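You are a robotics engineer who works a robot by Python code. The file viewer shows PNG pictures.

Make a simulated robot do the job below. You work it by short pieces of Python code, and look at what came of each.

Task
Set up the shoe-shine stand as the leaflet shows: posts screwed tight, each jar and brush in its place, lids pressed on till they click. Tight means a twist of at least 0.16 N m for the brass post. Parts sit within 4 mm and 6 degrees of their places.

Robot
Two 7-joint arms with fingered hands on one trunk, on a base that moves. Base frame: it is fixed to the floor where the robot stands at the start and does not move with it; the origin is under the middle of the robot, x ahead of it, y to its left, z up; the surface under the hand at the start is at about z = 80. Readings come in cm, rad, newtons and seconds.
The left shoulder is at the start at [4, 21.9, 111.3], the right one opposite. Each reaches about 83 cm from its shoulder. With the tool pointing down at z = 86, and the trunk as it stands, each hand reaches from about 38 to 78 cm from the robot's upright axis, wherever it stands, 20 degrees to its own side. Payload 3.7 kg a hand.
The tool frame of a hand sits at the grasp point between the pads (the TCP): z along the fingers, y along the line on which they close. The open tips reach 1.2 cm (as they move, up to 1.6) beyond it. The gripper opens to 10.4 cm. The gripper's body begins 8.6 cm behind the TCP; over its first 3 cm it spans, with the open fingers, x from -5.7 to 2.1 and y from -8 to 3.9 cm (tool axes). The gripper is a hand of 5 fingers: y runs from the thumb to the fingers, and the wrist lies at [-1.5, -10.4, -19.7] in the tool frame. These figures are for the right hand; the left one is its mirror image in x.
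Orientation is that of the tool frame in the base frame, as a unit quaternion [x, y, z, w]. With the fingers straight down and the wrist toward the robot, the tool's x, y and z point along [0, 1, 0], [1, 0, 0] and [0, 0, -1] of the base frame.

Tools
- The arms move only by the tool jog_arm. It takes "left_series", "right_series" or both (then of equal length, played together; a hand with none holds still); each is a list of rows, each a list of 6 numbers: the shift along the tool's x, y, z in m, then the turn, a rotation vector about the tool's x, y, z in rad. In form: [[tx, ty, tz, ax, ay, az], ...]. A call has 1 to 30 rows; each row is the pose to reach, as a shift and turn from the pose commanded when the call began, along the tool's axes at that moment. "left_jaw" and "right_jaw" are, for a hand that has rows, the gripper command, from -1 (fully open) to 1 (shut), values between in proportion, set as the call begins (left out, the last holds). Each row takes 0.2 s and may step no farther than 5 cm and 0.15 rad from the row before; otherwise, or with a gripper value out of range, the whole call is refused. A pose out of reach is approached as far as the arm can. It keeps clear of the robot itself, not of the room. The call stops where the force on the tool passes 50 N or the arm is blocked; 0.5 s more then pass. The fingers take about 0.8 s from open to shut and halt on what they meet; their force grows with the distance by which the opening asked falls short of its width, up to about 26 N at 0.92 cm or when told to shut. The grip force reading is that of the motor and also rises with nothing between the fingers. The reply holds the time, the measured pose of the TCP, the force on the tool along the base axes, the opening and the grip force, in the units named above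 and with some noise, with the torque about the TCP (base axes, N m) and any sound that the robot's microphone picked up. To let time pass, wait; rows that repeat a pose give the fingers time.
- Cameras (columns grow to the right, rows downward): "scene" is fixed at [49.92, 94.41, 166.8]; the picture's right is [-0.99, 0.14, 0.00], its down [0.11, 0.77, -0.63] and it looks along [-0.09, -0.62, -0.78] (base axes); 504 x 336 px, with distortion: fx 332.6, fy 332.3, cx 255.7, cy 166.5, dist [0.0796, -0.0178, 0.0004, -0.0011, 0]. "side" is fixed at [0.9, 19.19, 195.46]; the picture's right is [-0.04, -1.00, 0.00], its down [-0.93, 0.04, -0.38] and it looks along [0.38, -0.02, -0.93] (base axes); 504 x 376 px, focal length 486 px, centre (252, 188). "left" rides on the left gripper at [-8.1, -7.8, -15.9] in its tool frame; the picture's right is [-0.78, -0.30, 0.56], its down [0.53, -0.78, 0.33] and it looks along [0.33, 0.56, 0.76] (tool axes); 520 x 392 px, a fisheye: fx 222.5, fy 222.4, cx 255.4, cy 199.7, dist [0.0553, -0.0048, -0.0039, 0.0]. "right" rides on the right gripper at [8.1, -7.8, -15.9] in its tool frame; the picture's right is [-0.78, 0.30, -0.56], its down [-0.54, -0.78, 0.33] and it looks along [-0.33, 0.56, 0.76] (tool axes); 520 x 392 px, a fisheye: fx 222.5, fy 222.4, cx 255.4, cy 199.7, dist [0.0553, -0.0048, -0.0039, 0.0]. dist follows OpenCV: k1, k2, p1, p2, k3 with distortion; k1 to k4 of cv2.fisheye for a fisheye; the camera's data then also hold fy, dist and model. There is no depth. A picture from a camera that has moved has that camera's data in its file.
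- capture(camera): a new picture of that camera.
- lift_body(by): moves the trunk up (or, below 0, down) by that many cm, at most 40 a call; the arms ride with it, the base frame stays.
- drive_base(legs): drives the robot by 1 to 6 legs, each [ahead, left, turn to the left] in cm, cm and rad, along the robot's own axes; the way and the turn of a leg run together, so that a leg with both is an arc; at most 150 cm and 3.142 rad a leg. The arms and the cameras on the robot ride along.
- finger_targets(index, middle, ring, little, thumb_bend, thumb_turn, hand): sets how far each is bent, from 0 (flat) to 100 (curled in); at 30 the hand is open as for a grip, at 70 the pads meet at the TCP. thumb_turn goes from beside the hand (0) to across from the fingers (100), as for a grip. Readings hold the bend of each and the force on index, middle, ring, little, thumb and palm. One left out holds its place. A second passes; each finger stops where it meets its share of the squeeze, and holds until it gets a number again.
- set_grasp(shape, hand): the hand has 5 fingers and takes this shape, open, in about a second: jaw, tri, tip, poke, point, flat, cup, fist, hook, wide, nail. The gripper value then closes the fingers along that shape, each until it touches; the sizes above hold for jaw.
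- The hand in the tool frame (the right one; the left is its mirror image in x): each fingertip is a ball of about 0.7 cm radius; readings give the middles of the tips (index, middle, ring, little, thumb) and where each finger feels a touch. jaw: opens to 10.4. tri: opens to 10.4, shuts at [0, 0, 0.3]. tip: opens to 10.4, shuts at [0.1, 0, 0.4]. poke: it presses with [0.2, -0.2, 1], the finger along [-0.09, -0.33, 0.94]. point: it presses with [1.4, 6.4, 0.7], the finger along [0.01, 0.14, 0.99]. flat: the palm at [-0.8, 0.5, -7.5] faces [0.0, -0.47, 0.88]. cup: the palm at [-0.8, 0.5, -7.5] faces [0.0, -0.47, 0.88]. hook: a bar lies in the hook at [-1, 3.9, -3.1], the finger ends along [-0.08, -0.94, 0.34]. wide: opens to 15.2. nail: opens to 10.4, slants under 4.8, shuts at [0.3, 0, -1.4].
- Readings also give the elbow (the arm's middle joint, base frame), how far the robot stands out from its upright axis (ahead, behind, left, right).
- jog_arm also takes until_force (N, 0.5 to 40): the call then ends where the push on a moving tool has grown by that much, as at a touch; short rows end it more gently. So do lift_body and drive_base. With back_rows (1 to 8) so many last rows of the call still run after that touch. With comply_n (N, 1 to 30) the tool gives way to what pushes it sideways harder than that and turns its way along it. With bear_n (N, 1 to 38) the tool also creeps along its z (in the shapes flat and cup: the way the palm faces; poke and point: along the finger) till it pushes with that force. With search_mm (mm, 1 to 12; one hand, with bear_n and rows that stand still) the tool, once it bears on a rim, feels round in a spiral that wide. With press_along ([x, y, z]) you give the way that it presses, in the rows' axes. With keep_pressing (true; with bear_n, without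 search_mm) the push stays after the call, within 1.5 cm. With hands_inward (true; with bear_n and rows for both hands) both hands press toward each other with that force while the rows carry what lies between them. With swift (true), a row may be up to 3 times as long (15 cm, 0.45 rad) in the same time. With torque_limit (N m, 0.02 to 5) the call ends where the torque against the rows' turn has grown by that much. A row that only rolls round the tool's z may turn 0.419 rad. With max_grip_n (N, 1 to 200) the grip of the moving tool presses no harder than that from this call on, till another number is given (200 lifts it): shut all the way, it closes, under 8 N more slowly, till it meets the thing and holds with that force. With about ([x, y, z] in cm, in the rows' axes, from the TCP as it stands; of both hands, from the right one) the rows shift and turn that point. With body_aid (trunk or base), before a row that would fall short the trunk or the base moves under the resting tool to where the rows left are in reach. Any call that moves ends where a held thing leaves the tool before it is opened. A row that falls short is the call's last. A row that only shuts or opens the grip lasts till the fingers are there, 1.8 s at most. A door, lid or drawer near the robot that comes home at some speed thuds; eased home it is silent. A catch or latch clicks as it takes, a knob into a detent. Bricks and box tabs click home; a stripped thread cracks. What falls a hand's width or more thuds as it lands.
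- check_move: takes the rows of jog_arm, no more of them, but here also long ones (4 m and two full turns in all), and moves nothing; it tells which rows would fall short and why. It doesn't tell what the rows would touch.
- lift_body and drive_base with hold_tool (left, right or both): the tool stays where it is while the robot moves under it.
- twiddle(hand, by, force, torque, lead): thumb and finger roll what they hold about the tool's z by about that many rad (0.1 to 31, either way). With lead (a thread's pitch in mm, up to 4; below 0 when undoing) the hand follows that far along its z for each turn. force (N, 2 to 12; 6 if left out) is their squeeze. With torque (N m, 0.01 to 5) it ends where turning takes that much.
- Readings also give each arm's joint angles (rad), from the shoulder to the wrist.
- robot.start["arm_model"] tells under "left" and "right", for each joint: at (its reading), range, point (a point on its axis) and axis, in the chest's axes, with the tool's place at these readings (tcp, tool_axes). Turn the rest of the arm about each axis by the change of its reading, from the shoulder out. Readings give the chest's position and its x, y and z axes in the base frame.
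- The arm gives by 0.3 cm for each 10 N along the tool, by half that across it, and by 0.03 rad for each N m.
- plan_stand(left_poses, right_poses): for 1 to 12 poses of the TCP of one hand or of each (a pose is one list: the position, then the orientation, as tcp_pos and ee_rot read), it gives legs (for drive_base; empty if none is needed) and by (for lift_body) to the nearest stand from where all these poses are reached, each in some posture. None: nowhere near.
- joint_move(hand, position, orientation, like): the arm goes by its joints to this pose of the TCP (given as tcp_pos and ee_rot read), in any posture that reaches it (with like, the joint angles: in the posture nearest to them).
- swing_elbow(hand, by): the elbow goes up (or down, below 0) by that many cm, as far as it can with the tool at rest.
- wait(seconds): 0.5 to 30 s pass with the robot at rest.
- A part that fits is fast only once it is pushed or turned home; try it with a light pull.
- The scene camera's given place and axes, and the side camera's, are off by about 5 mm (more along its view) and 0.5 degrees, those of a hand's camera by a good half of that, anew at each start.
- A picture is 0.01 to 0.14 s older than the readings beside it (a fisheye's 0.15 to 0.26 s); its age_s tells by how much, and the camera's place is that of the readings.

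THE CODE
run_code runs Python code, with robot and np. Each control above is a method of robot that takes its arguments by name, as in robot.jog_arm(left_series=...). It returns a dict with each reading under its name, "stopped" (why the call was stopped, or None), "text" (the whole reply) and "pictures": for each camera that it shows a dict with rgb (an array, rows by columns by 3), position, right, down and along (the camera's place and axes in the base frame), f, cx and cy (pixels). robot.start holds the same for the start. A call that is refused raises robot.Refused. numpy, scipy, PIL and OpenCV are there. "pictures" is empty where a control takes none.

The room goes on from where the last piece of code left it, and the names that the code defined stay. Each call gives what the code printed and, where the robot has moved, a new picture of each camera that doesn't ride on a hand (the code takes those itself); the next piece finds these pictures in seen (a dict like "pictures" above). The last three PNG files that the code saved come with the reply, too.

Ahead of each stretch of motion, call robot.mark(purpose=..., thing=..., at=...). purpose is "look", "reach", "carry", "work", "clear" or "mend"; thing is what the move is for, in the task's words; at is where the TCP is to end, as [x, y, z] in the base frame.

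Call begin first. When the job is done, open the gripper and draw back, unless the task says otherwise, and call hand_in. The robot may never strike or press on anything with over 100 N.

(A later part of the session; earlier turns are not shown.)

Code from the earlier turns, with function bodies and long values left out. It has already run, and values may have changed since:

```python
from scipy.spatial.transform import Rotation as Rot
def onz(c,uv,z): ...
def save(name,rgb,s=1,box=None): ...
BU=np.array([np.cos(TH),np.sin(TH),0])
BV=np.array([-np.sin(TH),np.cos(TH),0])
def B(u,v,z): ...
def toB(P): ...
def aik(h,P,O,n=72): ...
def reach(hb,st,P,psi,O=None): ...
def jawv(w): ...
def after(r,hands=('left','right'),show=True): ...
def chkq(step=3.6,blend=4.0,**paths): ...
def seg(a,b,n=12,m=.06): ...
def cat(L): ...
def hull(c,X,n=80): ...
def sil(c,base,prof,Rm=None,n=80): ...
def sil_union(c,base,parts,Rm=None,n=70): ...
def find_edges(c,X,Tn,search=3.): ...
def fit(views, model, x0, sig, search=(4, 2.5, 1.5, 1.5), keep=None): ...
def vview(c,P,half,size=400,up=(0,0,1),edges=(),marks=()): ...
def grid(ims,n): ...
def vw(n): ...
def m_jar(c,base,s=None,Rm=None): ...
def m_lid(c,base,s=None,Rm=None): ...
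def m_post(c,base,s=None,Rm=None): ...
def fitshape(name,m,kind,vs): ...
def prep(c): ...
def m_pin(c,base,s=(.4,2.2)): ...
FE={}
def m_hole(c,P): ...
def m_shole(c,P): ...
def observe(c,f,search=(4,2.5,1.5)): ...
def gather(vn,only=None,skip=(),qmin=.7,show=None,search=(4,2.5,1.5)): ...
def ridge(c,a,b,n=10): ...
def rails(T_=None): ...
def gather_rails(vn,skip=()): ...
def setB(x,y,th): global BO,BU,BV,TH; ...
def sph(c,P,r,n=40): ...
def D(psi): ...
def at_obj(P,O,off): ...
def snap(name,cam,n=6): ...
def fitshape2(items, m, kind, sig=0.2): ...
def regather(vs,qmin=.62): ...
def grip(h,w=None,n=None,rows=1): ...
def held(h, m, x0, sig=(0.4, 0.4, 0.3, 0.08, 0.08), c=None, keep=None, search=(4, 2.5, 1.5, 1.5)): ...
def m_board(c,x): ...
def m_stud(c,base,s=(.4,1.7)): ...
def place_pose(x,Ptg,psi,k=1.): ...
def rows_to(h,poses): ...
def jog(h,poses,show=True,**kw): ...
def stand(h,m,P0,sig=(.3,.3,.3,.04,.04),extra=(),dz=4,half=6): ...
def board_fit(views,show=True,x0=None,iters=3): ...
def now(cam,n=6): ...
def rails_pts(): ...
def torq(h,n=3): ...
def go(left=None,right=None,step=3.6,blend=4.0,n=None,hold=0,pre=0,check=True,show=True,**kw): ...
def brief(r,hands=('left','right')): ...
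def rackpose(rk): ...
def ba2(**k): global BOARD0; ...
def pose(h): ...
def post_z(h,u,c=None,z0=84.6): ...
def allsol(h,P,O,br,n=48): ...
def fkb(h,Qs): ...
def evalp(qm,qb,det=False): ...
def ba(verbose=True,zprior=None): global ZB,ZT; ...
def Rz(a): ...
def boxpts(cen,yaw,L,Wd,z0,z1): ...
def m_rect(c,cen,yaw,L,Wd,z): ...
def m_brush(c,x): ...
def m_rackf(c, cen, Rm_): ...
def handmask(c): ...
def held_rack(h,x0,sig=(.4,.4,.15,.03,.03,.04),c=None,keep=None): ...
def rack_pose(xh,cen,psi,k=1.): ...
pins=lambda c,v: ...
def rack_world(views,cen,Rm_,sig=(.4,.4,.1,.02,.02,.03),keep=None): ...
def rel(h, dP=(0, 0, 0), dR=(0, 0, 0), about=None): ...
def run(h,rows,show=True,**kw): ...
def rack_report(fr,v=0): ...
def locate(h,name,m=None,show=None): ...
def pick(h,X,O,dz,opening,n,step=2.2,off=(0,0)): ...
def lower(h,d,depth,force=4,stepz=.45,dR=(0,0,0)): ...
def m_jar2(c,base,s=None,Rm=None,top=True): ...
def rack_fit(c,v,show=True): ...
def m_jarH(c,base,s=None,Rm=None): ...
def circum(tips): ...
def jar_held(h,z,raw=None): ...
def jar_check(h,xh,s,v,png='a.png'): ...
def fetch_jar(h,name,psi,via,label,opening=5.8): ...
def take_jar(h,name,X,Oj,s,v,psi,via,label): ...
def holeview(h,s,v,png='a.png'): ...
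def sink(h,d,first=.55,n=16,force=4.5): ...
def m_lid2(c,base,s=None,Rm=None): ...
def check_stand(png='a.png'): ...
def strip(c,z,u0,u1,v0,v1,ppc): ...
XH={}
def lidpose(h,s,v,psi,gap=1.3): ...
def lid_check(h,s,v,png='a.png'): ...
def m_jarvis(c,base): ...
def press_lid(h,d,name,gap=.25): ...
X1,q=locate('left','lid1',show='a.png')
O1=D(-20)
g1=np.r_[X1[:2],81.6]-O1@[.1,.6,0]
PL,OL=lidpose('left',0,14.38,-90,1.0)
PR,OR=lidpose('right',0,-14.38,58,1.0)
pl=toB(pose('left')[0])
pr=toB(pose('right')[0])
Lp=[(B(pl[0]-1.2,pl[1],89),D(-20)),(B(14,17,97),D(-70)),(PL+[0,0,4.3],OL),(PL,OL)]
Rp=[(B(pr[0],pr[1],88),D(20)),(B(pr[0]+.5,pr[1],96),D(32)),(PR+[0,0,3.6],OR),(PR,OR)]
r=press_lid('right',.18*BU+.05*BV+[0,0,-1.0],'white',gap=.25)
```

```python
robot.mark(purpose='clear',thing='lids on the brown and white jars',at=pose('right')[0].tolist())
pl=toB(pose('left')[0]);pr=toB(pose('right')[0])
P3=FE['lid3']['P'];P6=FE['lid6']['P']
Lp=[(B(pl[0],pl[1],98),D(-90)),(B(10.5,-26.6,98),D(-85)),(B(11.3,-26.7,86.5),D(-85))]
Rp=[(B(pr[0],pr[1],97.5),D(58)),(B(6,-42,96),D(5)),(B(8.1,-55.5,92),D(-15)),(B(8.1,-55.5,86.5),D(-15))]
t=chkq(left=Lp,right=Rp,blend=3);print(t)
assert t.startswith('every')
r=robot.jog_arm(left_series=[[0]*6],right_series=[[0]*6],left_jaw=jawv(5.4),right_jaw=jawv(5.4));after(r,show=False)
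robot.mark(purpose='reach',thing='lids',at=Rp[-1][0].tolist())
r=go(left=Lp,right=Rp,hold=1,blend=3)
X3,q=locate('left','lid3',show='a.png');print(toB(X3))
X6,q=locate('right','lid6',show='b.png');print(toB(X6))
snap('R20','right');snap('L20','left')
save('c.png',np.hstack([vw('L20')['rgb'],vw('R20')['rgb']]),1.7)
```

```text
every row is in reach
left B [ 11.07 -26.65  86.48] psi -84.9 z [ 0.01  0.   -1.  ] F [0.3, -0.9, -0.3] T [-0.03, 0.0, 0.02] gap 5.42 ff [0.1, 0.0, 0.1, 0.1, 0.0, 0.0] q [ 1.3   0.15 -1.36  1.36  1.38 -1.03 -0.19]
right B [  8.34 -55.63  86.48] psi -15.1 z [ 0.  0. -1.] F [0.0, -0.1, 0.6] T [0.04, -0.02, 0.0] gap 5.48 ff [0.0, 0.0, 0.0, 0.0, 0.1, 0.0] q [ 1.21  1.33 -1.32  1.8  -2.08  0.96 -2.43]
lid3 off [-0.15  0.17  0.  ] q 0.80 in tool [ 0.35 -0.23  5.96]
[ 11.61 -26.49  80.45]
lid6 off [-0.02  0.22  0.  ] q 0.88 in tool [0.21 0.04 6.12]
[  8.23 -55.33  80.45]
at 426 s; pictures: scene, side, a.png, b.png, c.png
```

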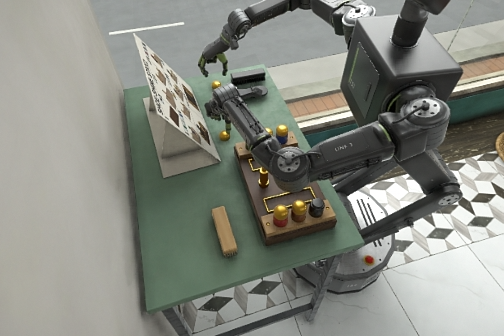

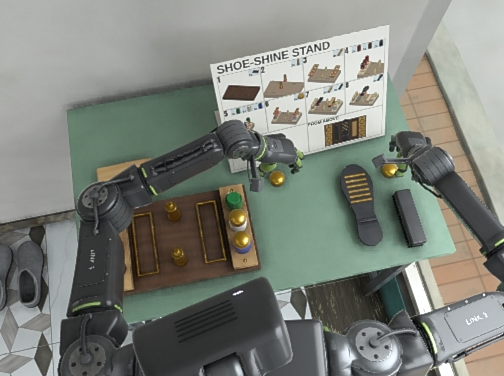

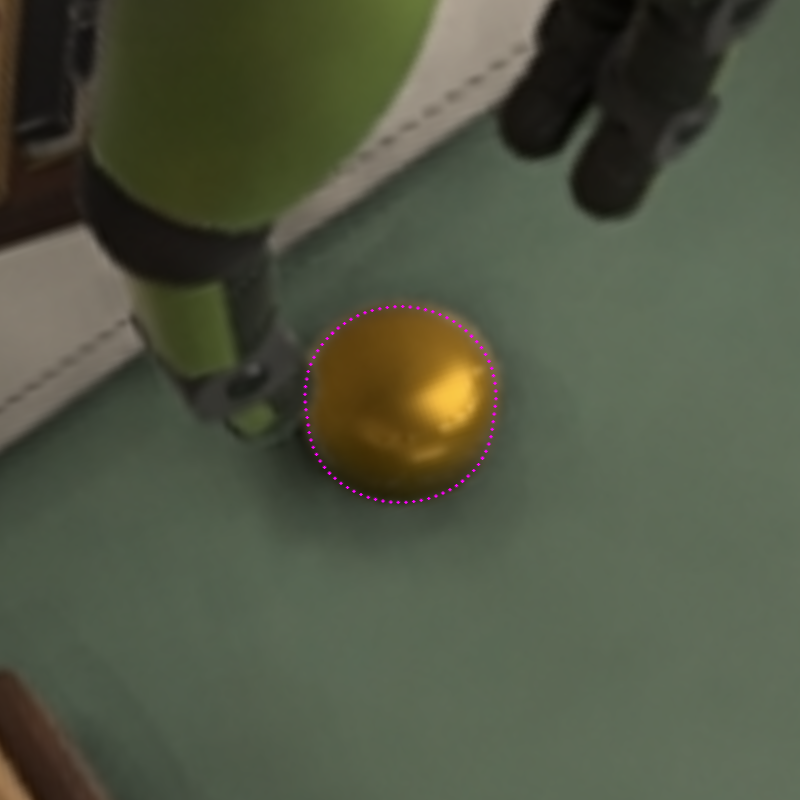

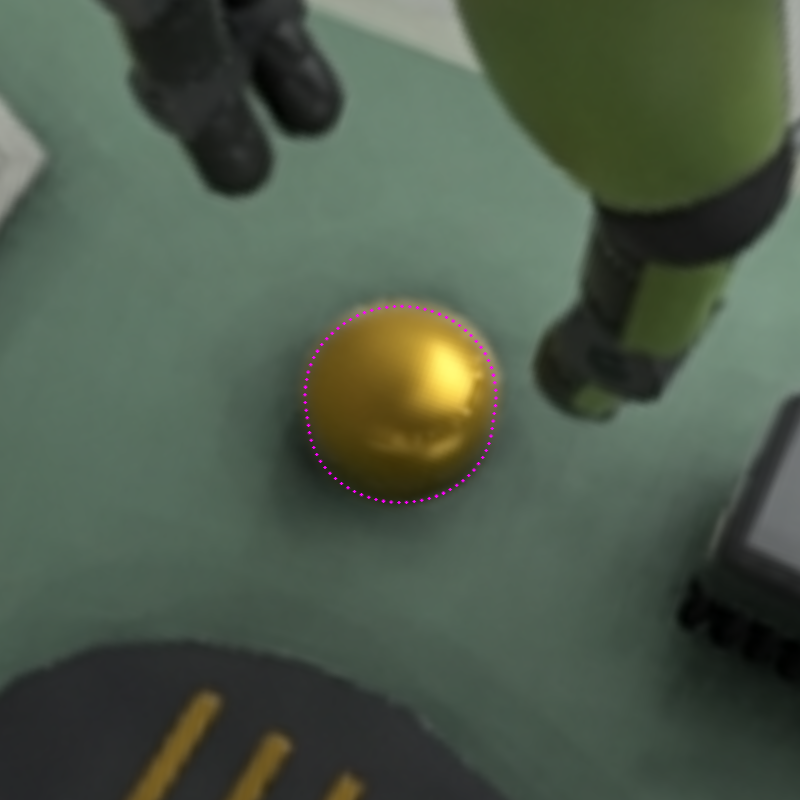

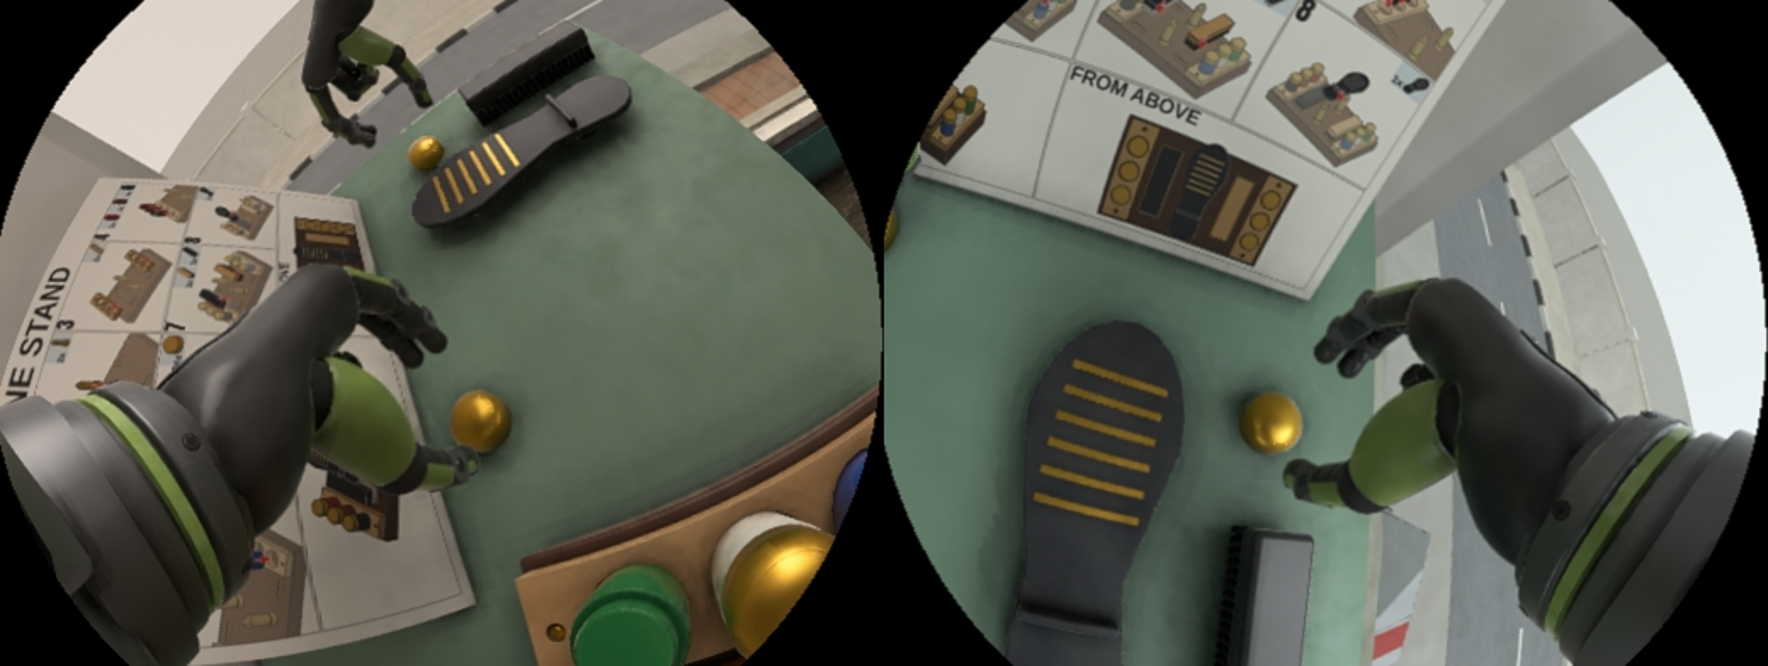

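```python
snap('S20','side');snap('C20','scene')
g3=np.r_[X3[:2],81.6]-D(-85)@[.05,-.1,0];g6=np.r_[X6[:2],81.6]-D(-15)@[-.1,-.1,0]
robot.mark(purpose='reach',thing='lids',at=g6.tolist())
r=go(left=[(np.r_[g3[:2],84.5],D(-85)),(g3,D(-85))],right=[(np.r_[g6[:2],84.5],D(-15)),(g6,D(-15))],step=2.2,blend=1.5)
r=robot.jog_arm(left_series=[[0]*6],right_series=[[0]*6],left_jaw=1,right_jaw=1,max_grip_n=24);after(r)
snap('R21','right');snap('L21','left')
for h,f in(('left','a.png'),('right','b.png')):
    print(h,r[h+'_fingertips'],r[h+'_grip_force'],circum(r[h+'_fingertips']))
    P,O=pose(h);x,cc,E,fr=held(h,m_lid2,[0,-.1,P[2]-80.28,0,0],sig=(.3,.3,.08,.01,.01))
save('c.png',np.hstack([vw('L21')['rgb'],vw('R21')['rgb']]),1.7)
```

```text
left B [ 11.8  -26.56  81.47] psi -85.0 z [-0.01 -0.   -1.  ] F [0.6, -0.3, 0.7] T [0.0, 0.01, -0.02] gap 5.42 ff [0.0, 0.0, 0.0, 0.0, 0.0, 0.1] q [ 1.22  0.14 -1.38  1.29  1.36 -0.97 -0.26]
right B [  8.25 -55.19  81.58] psi -15.1 z [ 0.  0. -1.] F [-0.5, -0.5, 0.2] T [0.03, 0.0, 0.0] gap 5.48 ff [0.0, 0.1, 0.1, 0.1, 0.1, 0.0] q [ 1.11  1.3  -1.36  1.77 -2.19  0.86 -2.35]
 + left_mean force [-0.02, 0.1, -0.07]
 + left_touch [[-0.61, 1.68, 0.43], [0.82, 1.78, 0.33], None, None, [0.07, -2.01, 0.34]]
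 + right_mean force [0.02, 0.07, 0.23]
 + right_touch [[0.71, 1.67, 0.44], [-0.83, 1.9, 0.43], None, None, [0.0, -1.86, 0.36]]
left B [ 11.81 -26.53  81.46] psi -85.0 z [-0.01 -0.   -1.  ] F [-0.7, 0.0, -0.6] T [0.01, -0.01, 0.02] gap 2.8 ff [7.7, 8.9, 0.0, 0.0, 16.7, 0.1] q [ 1.22  0.14 -1.38  1.29  1.36 -0.97 -0.26]
right B [  8.24 -55.18  81.62] psi -15.1 z [ 0.  0. -1.] F [-0.1, 0.4, -0.4] T [-0.01, 0.06, -0.02] gap 3.04 ff [7.8, 7.8, 0.0, 0.0, 16.2, 0.0] q [ 1.11  1.3  -1.36  1.77 -2.19  0.86 -2.35]
left [[-0.97, 2.11, 0.44], [0.9, 2.16, 0.43], [2.46, -0.71, -6.27], [3.61, -0.74, -6.71], [0.01, -2.55, 0.33]] 17.0 [ 0.03 -0.15]
held [-0.1  -0.08  1.17] tilt deg [-0.06  0.12] q 0.61
right [[0.84, 2.13, 0.4], [-1.01, 2.3, 0.36], [-2.57, -0.73, -6.01], [-3.64, -0.73, -6.66], [0.0, -2.39, 0.24]] 19.1 [-0.29 -0.04]
held [-0.4   0.02  1.31] tilt deg [-0.05 -0.06] q 0.71
at 429 s; pictures: scene, side, c.png
```

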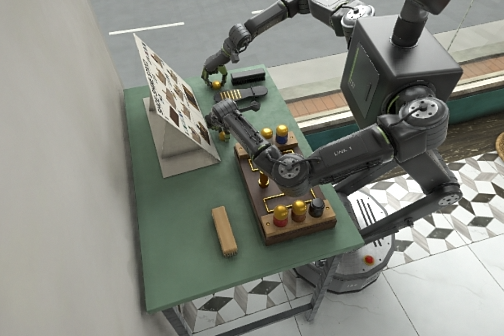

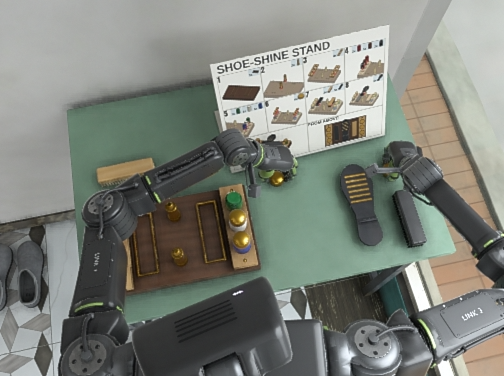

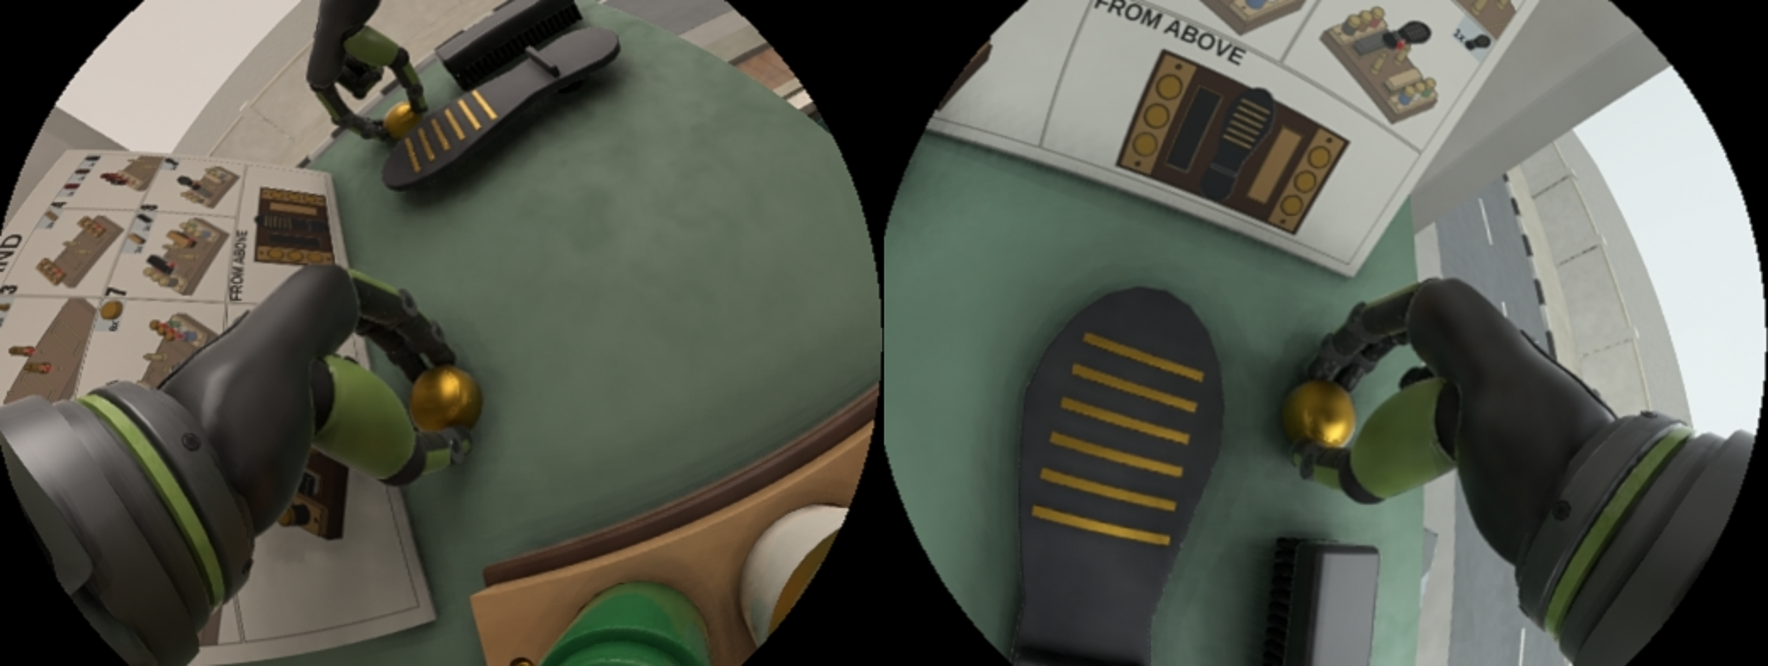

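```python
XH['left']=np.array([.03,-.13,1.2,0,0]);XH['right']=np.array([-.28,-.08,1.28,0,0])
PL,OL=lidpose('left',-5.22,14.40,-90,1.0);PR,OR=lidpose('right',5.22,-14.36,50,1.0)
pl=toB(pose('left')[0]);pr=toB(pose('right')[0])
Lp=[(B(pl[0]-.3,pl[1],97.5),D(-85)),(B(-3,10,98),D(-90)),(PL+[0,0,4.3],OL),(PL,OL)]
Rp=[(B(pr[0],pr[1],92),D(-15)),(B(6,-22,97),D(40)),(PR+[0,0,4],OR),(PR,OR)]
print(chkq(left=Lp,right=Rp,blend=3))
robot.mark(purpose='carry',thing='lids',at=PR.tolist())
r=go(left=Lp,right=Rp,hold=2,blend=3)
xl,dl,dl2=lid_check('left',-5.19,14.38,'a.png')
xr,dr,dr2=lid_check('right',5.19,-14.38,'b.png')
```

```text
every row is in reach
 + left_mean force [0.12, 0.11, -0.35]
 + left_touch [[-0.58, 1.7, 0.39], [0.83, 1.72, 0.44], None, None, [0.06, -2.06, 0.29]]
 + right_mean force [-0.15, 0.24, -0.25]
 + right_touch [[0.67, 1.64, 0.37], [-0.74, 2.05, 0.42], None, None, [-0.03, -1.93, 0.27]]
left B [-5.16 14.22 92.53] psi -90.1 z [ 0.  0. -1.] F [0.1, -0.1, 0.1] T [-0.01, -0.02, -0.01] gap 2.94 ff [7.7, 9.4, 0.0, 0.0, 16.1, 0.0] q [ 1.14  1.69 -1.15  2.37  2.07 -1.07 -0.85]
right B [  4.87 -14.15  92.95] psi 49.9 z [-0.  0. -1.] F [-0.8, -0.2, 0.7] T [-0.02, -0.04, -0.01] gap 2.83 ff [10.9, 11.8, 0.0, 0.0, 22.1, 0.0] q [ 1.39  0.62 -1.33  2.07 -1.9   1.16 -2.71]
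held [-0.   -0.17  1.15] tilt deg [-0.06  0.07] q 0.42
  by fingertips [ 0.14 -0.17] tips [-0.79, 2.1, 0.41] [0.9, 2.16, 0.43] [0.01, -2.55, 0.33]
rack off [-0.23  0.05  0.02] 1.09 deg q 0.31
jar q 0.90 to jar top (u,v,z) [-0.16 -0.06 -0.82]  by rack [-0.07 -0.03] in tool [-0.16  0.06  0.82]
held [-0.31 -0.09  1.15] tilt deg [-0.06 -0.05] q 0.76
  by fingertips [-0.34 -0.06] tips [0.88, 1.97, 0.37] [-0.92, 2.24, 0.49] [0.06, -2.31, 0.3]
rack off [ 0.17 -0.08 -0.04] -0.03 deg q 0.59
jar q 0.56 to jar top (u,v,z) [ 0.14 -0.07 -1.14]  by rack [0.26 0.03] in tool [-0.16  0.03  1.14]
at 435 s; pictures: scene, side, a.png, b.png
```

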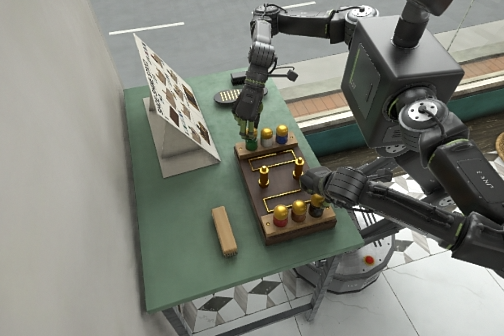

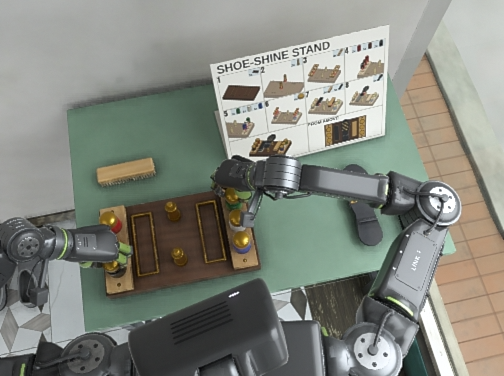

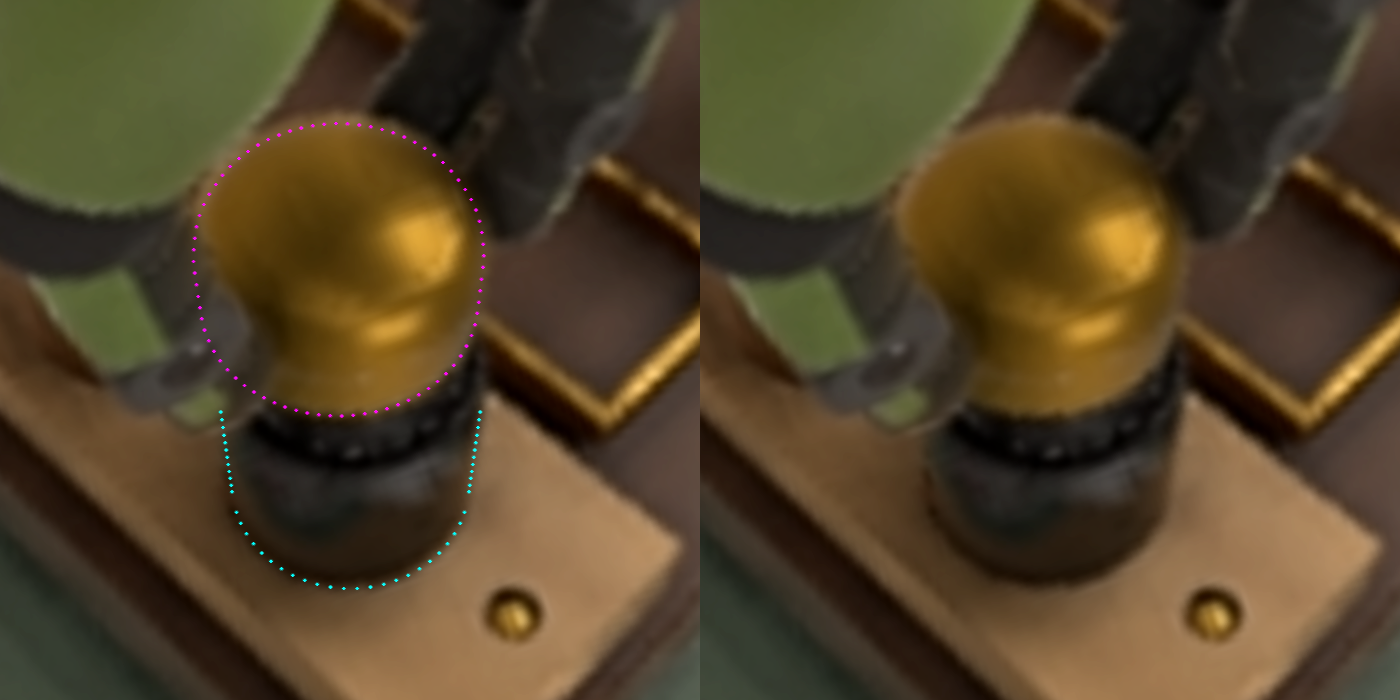

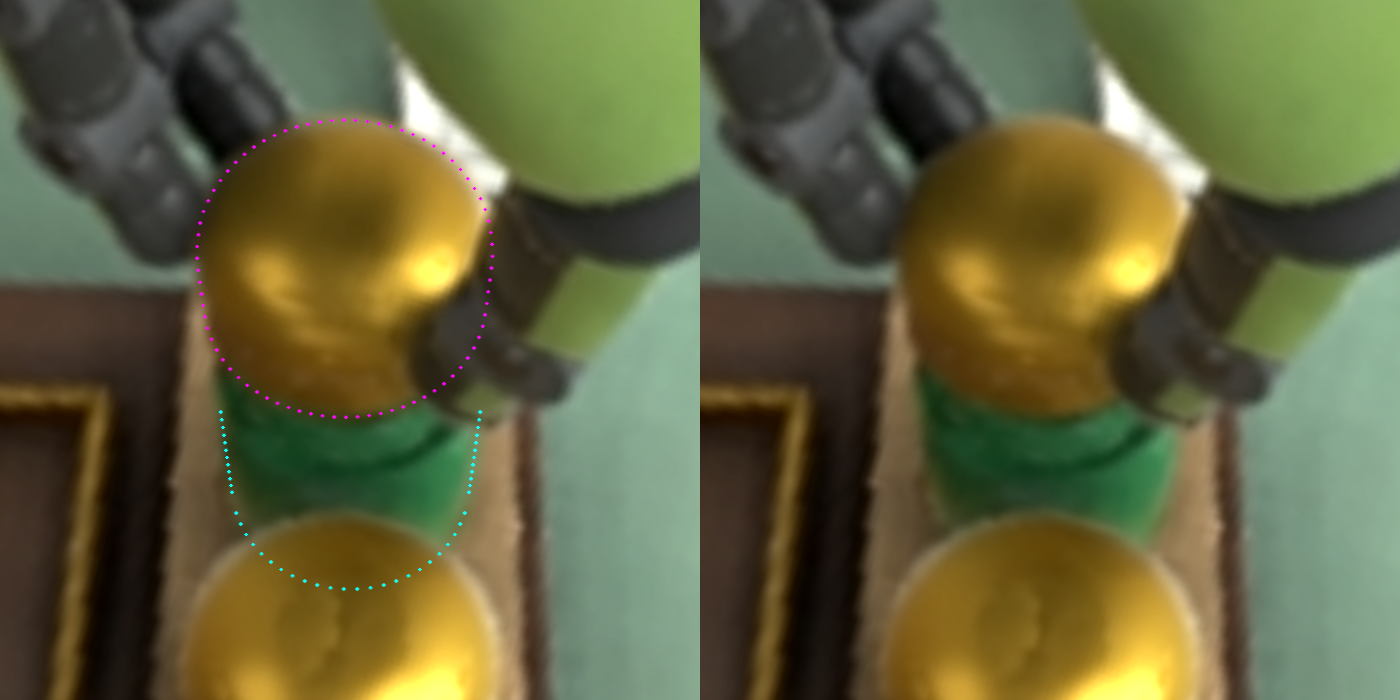

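```python
r=press_lid('left',-.06*BU-.07*BV+[0,0,-.8],'black',gap=.25)
xl,dl,dl2=lid_check('left',-5.19,14.38,'a.png')
r=press_lid('right',.18*BU-.06*BV+[0,0,-1.05],'green',gap=.25)
xr,dr,dr2=lid_check('right',5.19,-14.38,'b.png')
```

```text
STOPPED: stopped in row 5 (left hand): it sank and bears again, or is held from two sides; the commanded pose is now the measured one
 + left_mean force [-0.64, 1.21, 6.42]
 + left_touch [[-0.67, 1.64, 0.39], [0.68, 1.69, 0.46], None, None, [0.09, -2.08, 0.26]]
 + the left tool went since the first touch [-0.01, 0.1, -0.11]
 + heard snap
left B [-5.2  14.36 90.88] psi -89.7 z [-0.  0. -1.] F [-0.4, 1.7, 3.7] T [-0.01, 0.0, 0.04] gap 2.84 ff [12.1, 12.3, 0.0, 0.0, 23.2, 0.0] q [ 1.1   1.69 -1.17  2.37  2.04 -1.02 -0.87]
down 1.6360291361315404 HEARD snap
held [-0.05 -0.2   0.96] tilt deg [-0.13  0.14] q 0.66
  by fingertips [-0.   -0.19] tips [-0.94, 2.06, 0.38] [0.75, 2.13, 0.42] [0.01, -2.55, 0.33]
rack off [-0.15  0.08 -0.03] -0.08 deg q 0.47
jar q 0.54 to jar top (u,v,z) [-0.1   0.01  0.61]  by rack [ 0.   -0.05] in tool [-0.1  -0.01 -0.61]
STOPPED: stopped in row 5 (right hand): it sank and bears again, or is held from two sides; the commanded pose is now the measured one
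 + right_mean force [-0.64, -1.19, 4.79]
 + right_touch [[0.72, 1.67, 0.46], [-0.66, 1.99, 0.3], None, None, [-0.01, -1.9, 0.32]]
 + the right tool went since the first touch [0.0, 0.02, -0.07]
 + heard snap
right B [  4.87 -14.21  91.19] psi 49.9 z [-0.  0. -1.] F [-0.8, -1.4, 2.7] T [0.01, 0.02, 0.01] gap 2.84 ff [12.8, 11.6, 0.1, 0.1, 24.0, 0.0] q [ 1.35  0.61 -1.35  2.06 -1.94  1.13 -2.71]
down 1.7361362968058813 HEARD snap
held [-0.3  -0.11  1.17] tilt deg [-0.08 -0.11] q 0.71
  by fingertips [-0.35 -0.12] tips [0.88, 1.97, 0.37] [-0.73, 2.28, 0.29] [0.19, -2.4, 0.29]
rack off [ 0.18 -0.06  0.02] -0.05 deg q 0.54
jar q 0.54 to jar top (u,v,z) [0.08 0.01 0.53]  by rack [0.15 0.03] in tool [-0.05  0.06 -0.53]
at 441 s; pictures: scene, side, a.png, b.png
```

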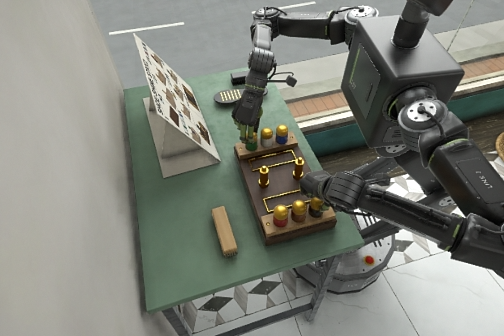

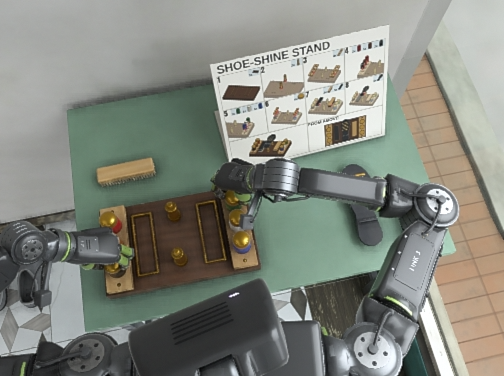

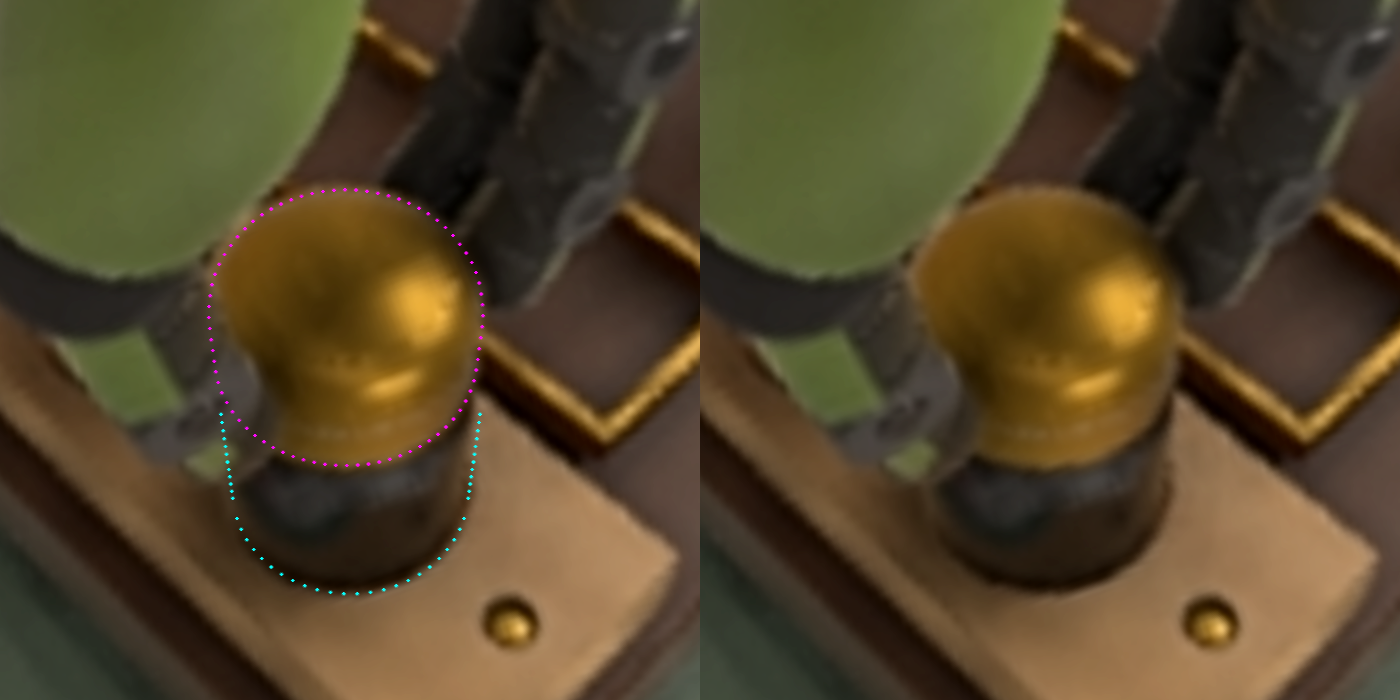

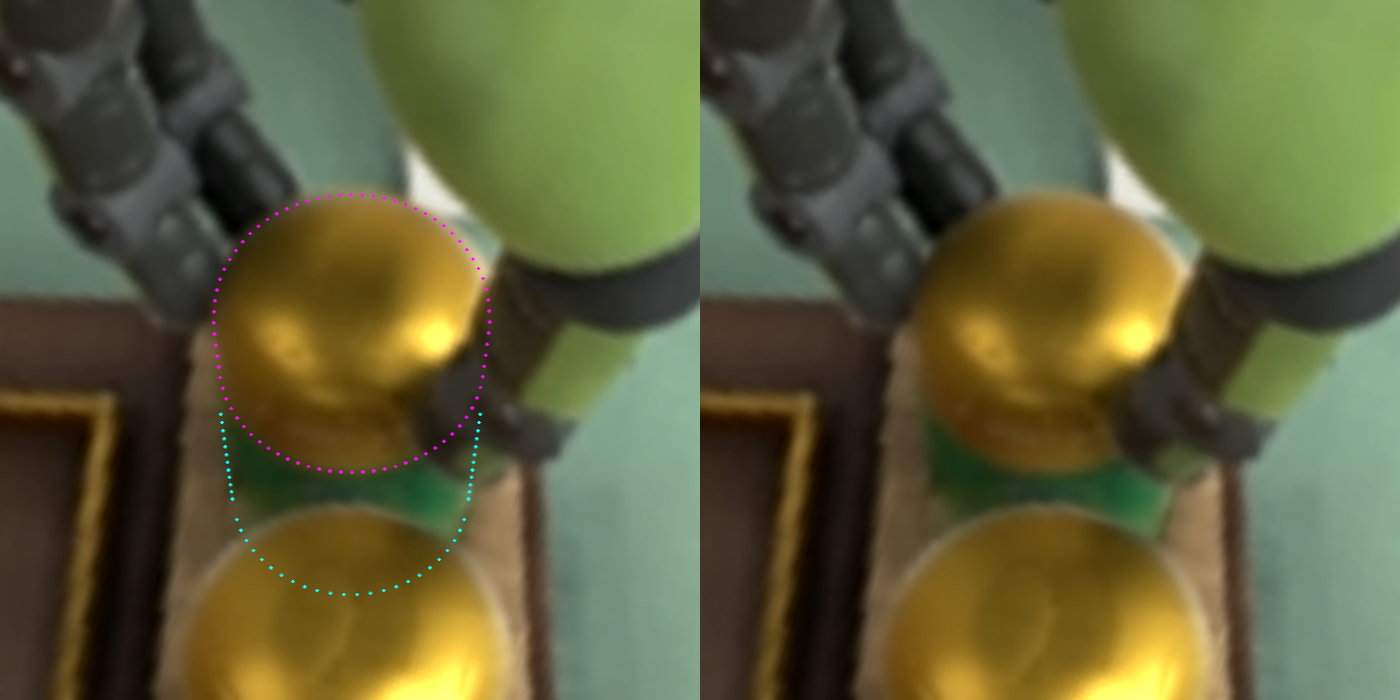

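```python
print({k:robot.start[k] for k in robot.start if k.startswith('right_') and ('tcp' in k or 'elbow' in k or 'joint' in k or 'ee_rot' in k)}, robot.start['stands out'])
print([j['range'] for j in robot.start['arm_model']['left']['joints']] if 'joints' in robot.start['arm_model']['left'] else robot.start['arm_model']['left'])
def PO(P,O): return list(map(float,np.r_[P,Rot.from_matrix(O).as_quat()]))
for name,ps in (('black+foot',[PO(B(-6.5,-56,83.5),D(-90)),PO(B(-6.5,-56,97),D(-90)),PO(B(-1,-46,83),D(-90)),PO(B(0,7.8,87.5),D(-90)),PO(B(0,0,94),D(-90))]),('foot',[PO(B(-1,-46,83),D(-90)),PO(B(-1,-46,97),D(-90)),PO(B(0,0,94),D(-90))])):
    r=robot.plan_stand(left_poses=ps);print(name,r['text'][:400])
save('a.png',vw('S20')['rgb'],2.2);save('b.png',vw('C20')['rgb'],2.2)
```

```text
{'right_tcp_pos': [42.45, 2.28, 112.19], 'right_ee_rot': [0.708, 0.707, 0.001, 0.0], 'right_joint angles': [2.049, 0.26, -1.393, 1.784, -1.703, 1.735, -1.642], 'right_elbow': [31.68, -28.48, 125.9]} [50.2, 37.4, 58.8, 33.7]
{'at': [-0.43825, 1.24686, 1.1479, 2.06193, 1.45805, -1.67779, 0.19199], 'range': [[-1.15192, 2.96706], [-0.40143, 2.56563], [-2.56563, 2.56563], [0.03491, 2.51327], [-2.86234, 2.86234], [-2.00713, 2.00713], [-3.00197, 3.00197]], 'point': [[3.92, 14.83, 0.09], [3.92, 21.68, 0.11], [2.63, 30.71, -2.62], [1.11, 52.35, -7.76], [8.27, 52.49, -1.38], [22.49, 48.66, 12.01], [25.8, 48.67, 7.62]], 'axis': [[0.0, -1.0, -0.0021], [0.9058, 0.0009, -0.4237], [0.1349, -0.9486, 0.2863], [0.6611, -0.1291, -0.7391], [-0.7144, 0.1925, -0.6727], [-0.1532, -0.9811, -0.118], [-0.6025, -0.0019, 0.7981]], 'slides': [False, False, False, False, False, False, False], 'tcp': [32.95, 47.21, -7.71], 'tool_axes': [[0.001, 1.0, 0.0031], [1.0, -0.001, 0.0008], [0.0008, 0.0031, -1.0]]}
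black+foot legs: [[15.0, -15.0, 0.0]]
by: 10.0
foot legs: [[15.0, -15.0, 0.0]]
by: 10.0
at 441 s; pictures: scene, side, a.png, b.png
```

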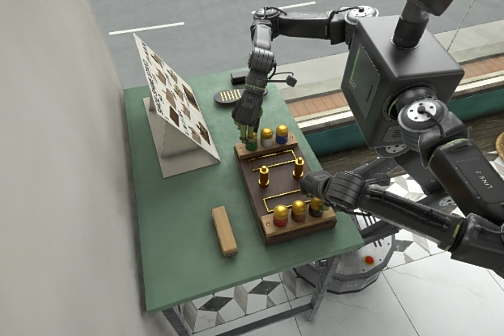

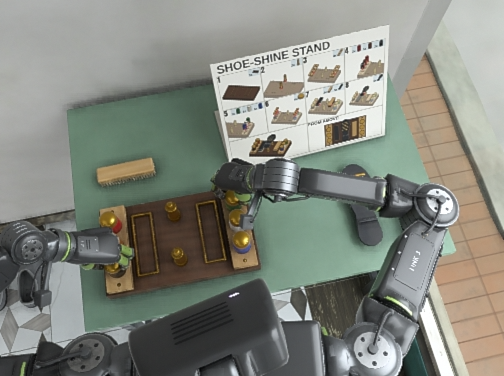

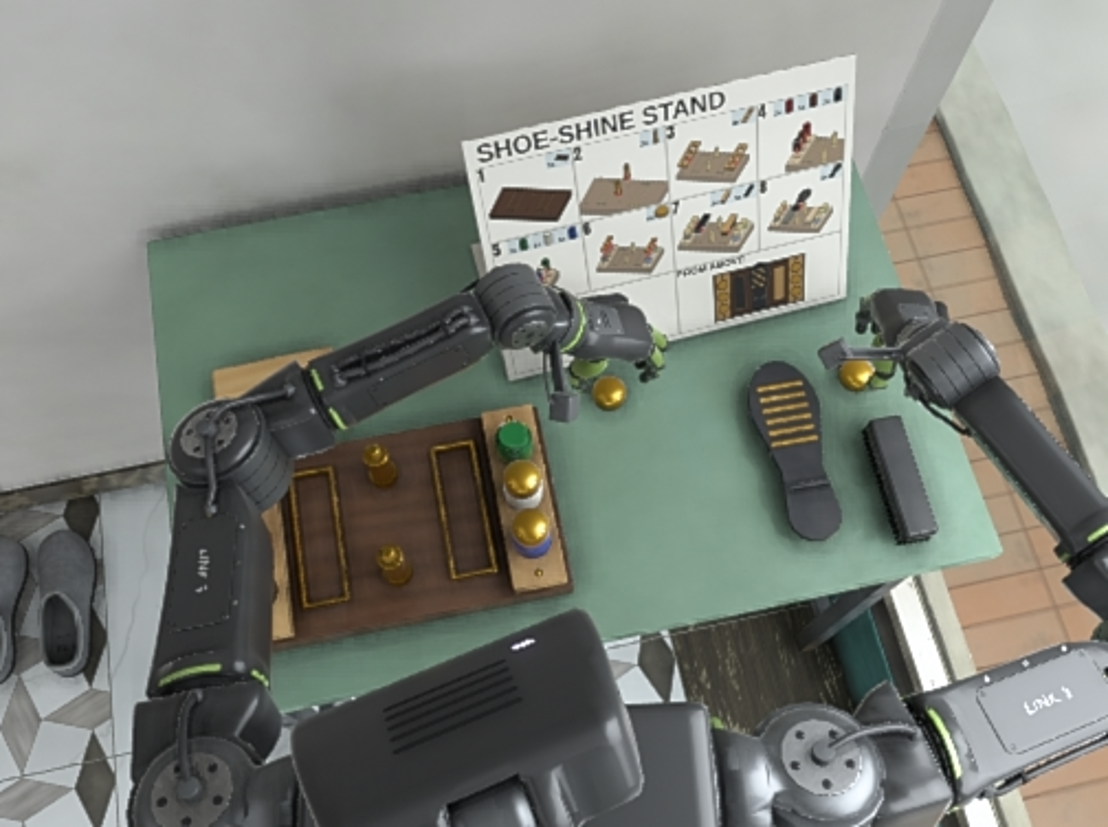

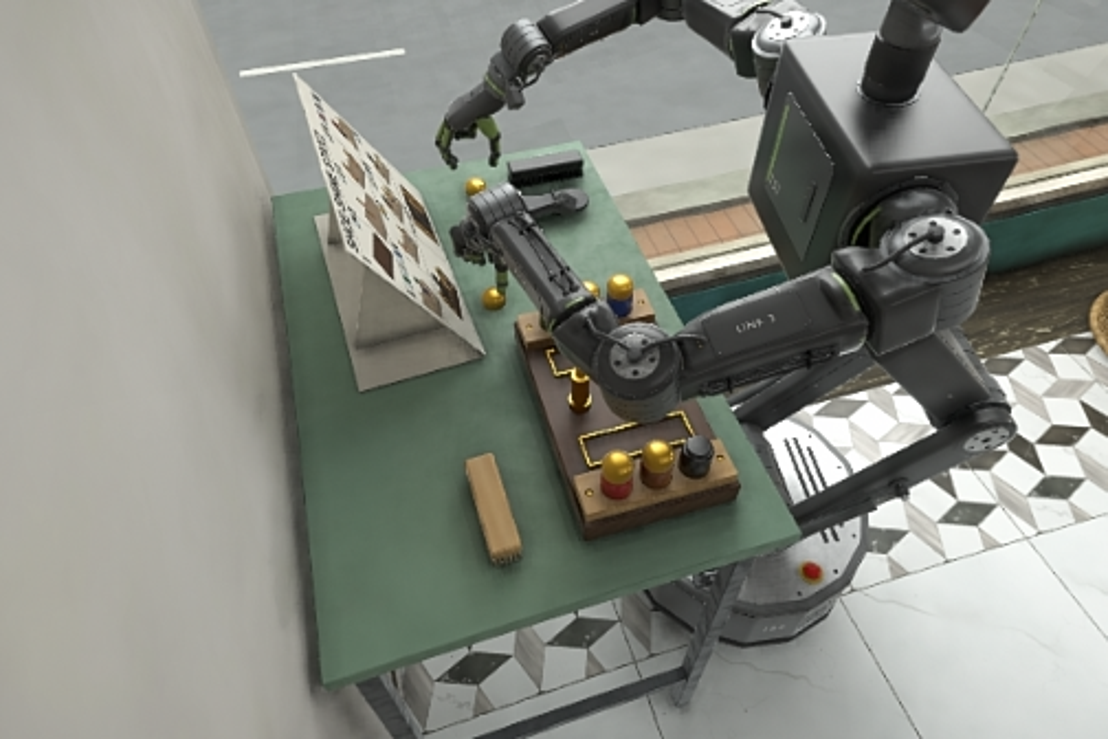

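```python
S=vw('S20');C=vw('C20')
for uv in((1000,281),(1105,247)): print('scene teal foot',toB(onz(C,np.array(uv)/2.2,0)),onz(C,np.array(uv)/2.2,0))
for uv in((832,645),(852,700)): print('side teal foot',toB(onz(S,np.array(uv)/2.2,0)),onz(S,np.array(uv)/2.2,0))
for uv in((1002,553),(150,243),(300,705)): print('table corner',toB(onz(S,np.array(uv)/2.2,80.3)),onz(S,np.array(uv)/2.2,80.3))
for z in (80,100,120):
    print(z,'pillar',[np.round(toB(onz(S,np.array(uv)/2.2,z)),1) for uv in((880,215),(925,120),(985,10))])
tg={'black':B(-6.5,-56,83.5),'blackup':B(-6.5,-56,92),'foot':B(-1,-46,83),'footup':B(-1,-46,97),'tray':B(0,7.8,87.5),'trayup':B(0,7.8,98),'pins':B(0,0,94),'pinsup':B(0,0,98)}
for st in[(0,22,0,111.4),(0,8,0,111.4),(0,0,0,111.4),(0,0,-.15,111.4),(0,8,-.25,111.4),(0,15,-.35,111.4),(0,22,-.45,111.4),(0,22,-.6,111.4),(0,0,0,118),(3,3,0,118)]:
    print(st,{k:round(float(reach('left',st,P,-90,D(-90))),2) for k,P in tg.items()})
```

```text
scene teal foot [-155.27  -65.6     0.  ] [-109.27  -53.95    0.  ]
scene teal foot [-195.92  -69.15    0.  ] [-148.89  -63.76    0.  ]
side teal foot [-11.47 -66.68   0.  ] [ 32.95 -32.73   0.  ]
side teal foot [-21.48 -67.33   0.  ] [ 23.16 -34.93   0.  ]
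table corner [-15.32 -65.02  80.3 ] [ 28.9 -31.7  80.3]
table corner [42.9  24.72 80.3 ] [72.5  65.99 80.3 ]
table corner [-16.38  12.47  80.3 ] [15.84 44.7  80.3 ]
80 pillar [array([ 29.1, -65.4,  80. ]), array([ 41.9, -75.7,  80. ]), array([ 57.8, -89.7,  80. ])]
100 pillar [array([ 17.9, -56. , 100. ]), array([ 28.4, -64.4, 100. ]), array([ 41.6, -76. , 100. ])]
120 pillar [array([  6.7, -46.5, 120. ]), array([ 15. , -53.2, 120. ]), array([ 25.4, -62.3, 120. ])]
(0, 22, 0, 111.4) {'black': 0.0, 'blackup': 0.0, 'foot': 0.0, 'footup': 0.0, 'tray': 0.0, 'trayup': 0.0, 'pins': 0.0, 'pinsup': 0.0}
(0, 8, 0, 111.4) {'black': 0.0, 'blackup': 0.0, 'foot': 0.0, 'footup': 0.0, 'tray': 0.0, 'trayup': 0.0, 'pins': 0.0, 'pinsup': 0.0}
(0, 0, 0, 111.4) {'black': 0.0, 'blackup': 0.0, 'foot': 0.0, 'footup': 0.0, 'tray': 0.0, 'trayup': 0.0, 'pins': 0.0, 'pinsup': 0.0}
(0, 0, -0.15, 111.4) {'black': 0.0, 'blackup': 0.0, 'foot': 0.0, 'footup': 0.0, 'tray': 0.0, 'trayup': 0.0, 'pins': 0.0, 'pinsup': 0.0}
(0, 8, -0.25, 111.4) {'black': 0.0, 'blackup': 0.0, 'foot': 0.0, 'footup': 0.0, 'tray': 0.0, 'trayup': 0.0, 'pins': 0.0, 'pinsup': 0.0}
(0, 15, -0.35, 111.4) {'black': 0.0, 'blackup': 0.0, 'foot': 0.0, 'footup': 0.0, 'tray': 0.0, 'trayup': 0.0, 'pins': 0.0, 'pinsup': 0.0}
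(0, 22, -0.45, 111.4) {'black': 0.0, 'blackup': 0.0, 'foot': 0.0, 'footup': 0.0, 'tray': 0.0, 'trayup': 0.0, 'pins': 0.0, 'pinsup': 0.0}
(0, 22, -0.6, 111.4) {'black': 0.0, 'blackup': 0.0, 'foot': 0.0, 'footup': 0.0, 'tray': 0.0, 'trayup': 0.0, 'pins': 0.0, 'pinsup': 0.0}
(0, 0, 0, 118) {'black': 0.0, 'blackup': 0.0, 'foot': 0.0, 'footup': 0.0, 'tray': 0.0, 'trayup': 0.0, 'pins': 0.0, 'pinsup': 0.0}
(3, 3, 0, 118) {'black': 0.0, 'blackup': 0.0, 'foot': 0.0, 'footup': 0.0, 'tray': 0.0, 'trayup': 0.0, 'pins': 0.0, 'pinsup': 0.0}
at 441 s; pictures: none, as the robot has not moved
```

```python
def reachW(h,st,P,O,ret=False):
    sg=1 if h=='left' else -1;t=np.array([st[0],st[1],st[3]]);Rm=Rz(st[2])
    Pc=Rm.T@(np.asarray(P)-t);Oc=Rm.T@O;wr=Pc+Oc@[1.5*sg,-10.4,-19.7]
    if wr[0]<19 and abs(wr[1])<24: return (0,None,None) if ret else 0
    Q,E,mg=aik(h,Pc,Oc)
    if len(Q)==0: return (0,None,None) if ret else 0
    k=(np.sign(Q[:,5])==(-1 if h=='left' else 1))&(Q[:,1]<np.pi/2+.4)&(E[:,2]+st[3]>100)&((sg*E[:,1]>24)|(E[:,0]>24))
    if not k.any(): return (0,None,None) if ret else 0
    i=np.where(k)[0][mg[k].argmax()]
    return (mg[i],Q[i],Rm@E[i]+t) if ret else mg[i]
print(reachW('left',(0,21.9,0,111.4),pose('left')[0],pose('left')[1],True))
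for st in[(0,22,0,111.4),(0,10,0,111.4),(0,5,0,111.4),(0,0,0,111.4),(0,8,-.15,111.4),(0,8,-.25,111.4),(0,12,-.2,111.4),(0,12,-.3,111.4),(0,15,-.35,111.4),(0,22,-.45,111.4),(-3,15,-.4,111.4),(-3,12,-.35,111.4)]:
    print(st,{k:round(float(reachW('left',st,P,D(-90))),2) for k,P in tg.items()})
```

```text
(np.float64(0.15509853068100687), array([ 2.43,  1.75, -2.38,  2.36,  1.95, -1.22, -0.8 ]), array([  2.17,  75.05, 107.36]))
(0, 22, 0, 111.4) {'black': 0.0, 'blackup': 0.0, 'foot': 0.0, 'footup': 0.0, 'tray': 0.28, 'trayup': 0.3, 'pins': 0.26, 'pinsup': 0.29}
(0, 10, 0, 111.4) {'black': 0.02, 'blackup': 0.03, 'foot': 0.37, 'footup': 0.37, 'tray': 0.5, 'trayup': 0.51, 'pins': 0.38, 'pinsup': 0.4}
(0, 5, 0, 111.4) {'black': 0.2, 'blackup': 0.2, 'foot': 0.53, 'footup': 0.53, 'tray': 0.63, 'trayup': 0.57, 'pins': 0.47, 'pinsup': 0.49}
(0, 0, 0, 111.4) {'black': 0.36, 'blackup': 0.36, 'foot': 0.68, 'footup': 0.69, 'tray': 0.66, 'trayup': 0.52, 'pins': 0.59, 'pinsup': 0.6}
(0, 8, -0.15, 111.4) {'black': 0.28, 'blackup': 0.28, 'foot': 0.62, 'footup': 0.62, 'tray': 0.48, 'trayup': 0.49, 'pins': 0.32, 'pinsup': 0.34}
(0, 8, -0.25, 111.4) {'black': 0.4, 'blackup': 0.4, 'foot': 0.74, 'footup': 0.75, 'tray': 0.24, 'trayup': 0.25, 'pins': 0.27, 'pinsup': 0.29}
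(0, 12, -0.2, 111.4) {'black': 0.2, 'blackup': 0.21, 'foot': 0.55, 'footup': 0.56, 'tray': 0.35, 'trayup': 0.36, 'pins': 0.22, 'pinsup': 0.24}
(0, 12, -0.3, 111.4) {'black': 0.33, 'blackup': 0.34, 'foot': 0.68, 'footup': 0.69, 'tray': 0.19, 'trayup': 0.29, 'pins': 0.17, 'pinsup': 0.19}
(0, 15, -0.35, 111.4) {'black': 0.29, 'blackup': 0.3, 'foot': 0.65, 'footup': 0.66, 'tray': 0.15, 'trayup': 0.24, 'pins': 0.1, 'pinsup': 0.12}
(0, 22, -0.45, 111.4) {'black': 0.16, 'blackup': 0.18, 'foot': 0.56, 'footup': 0.57, 'tray': 0.05, 'trayup': 0.06, 'pins': 0.0, 'pinsup': 0.0}
(-3, 15, -0.4, 111.4) {'black': 0.36, 'blackup': 0.37, 'foot': 0.72, 'footup': 0.73, 'tray': 0.17, 'trayup': 0.27, 'pins': 0.17, 'pinsup': 0.2}
(-3, 12, -0.35, 111.4) {'black': 0.4, 'blackup': 0.41, 'foot': 0.75, 'footup': 0.75, 'tray': 0.21, 'trayup': 0.3, 'pins': 0.25, 'pinsup': 0.27}
at 441 s; pictures: none, as the robot has not moved
```

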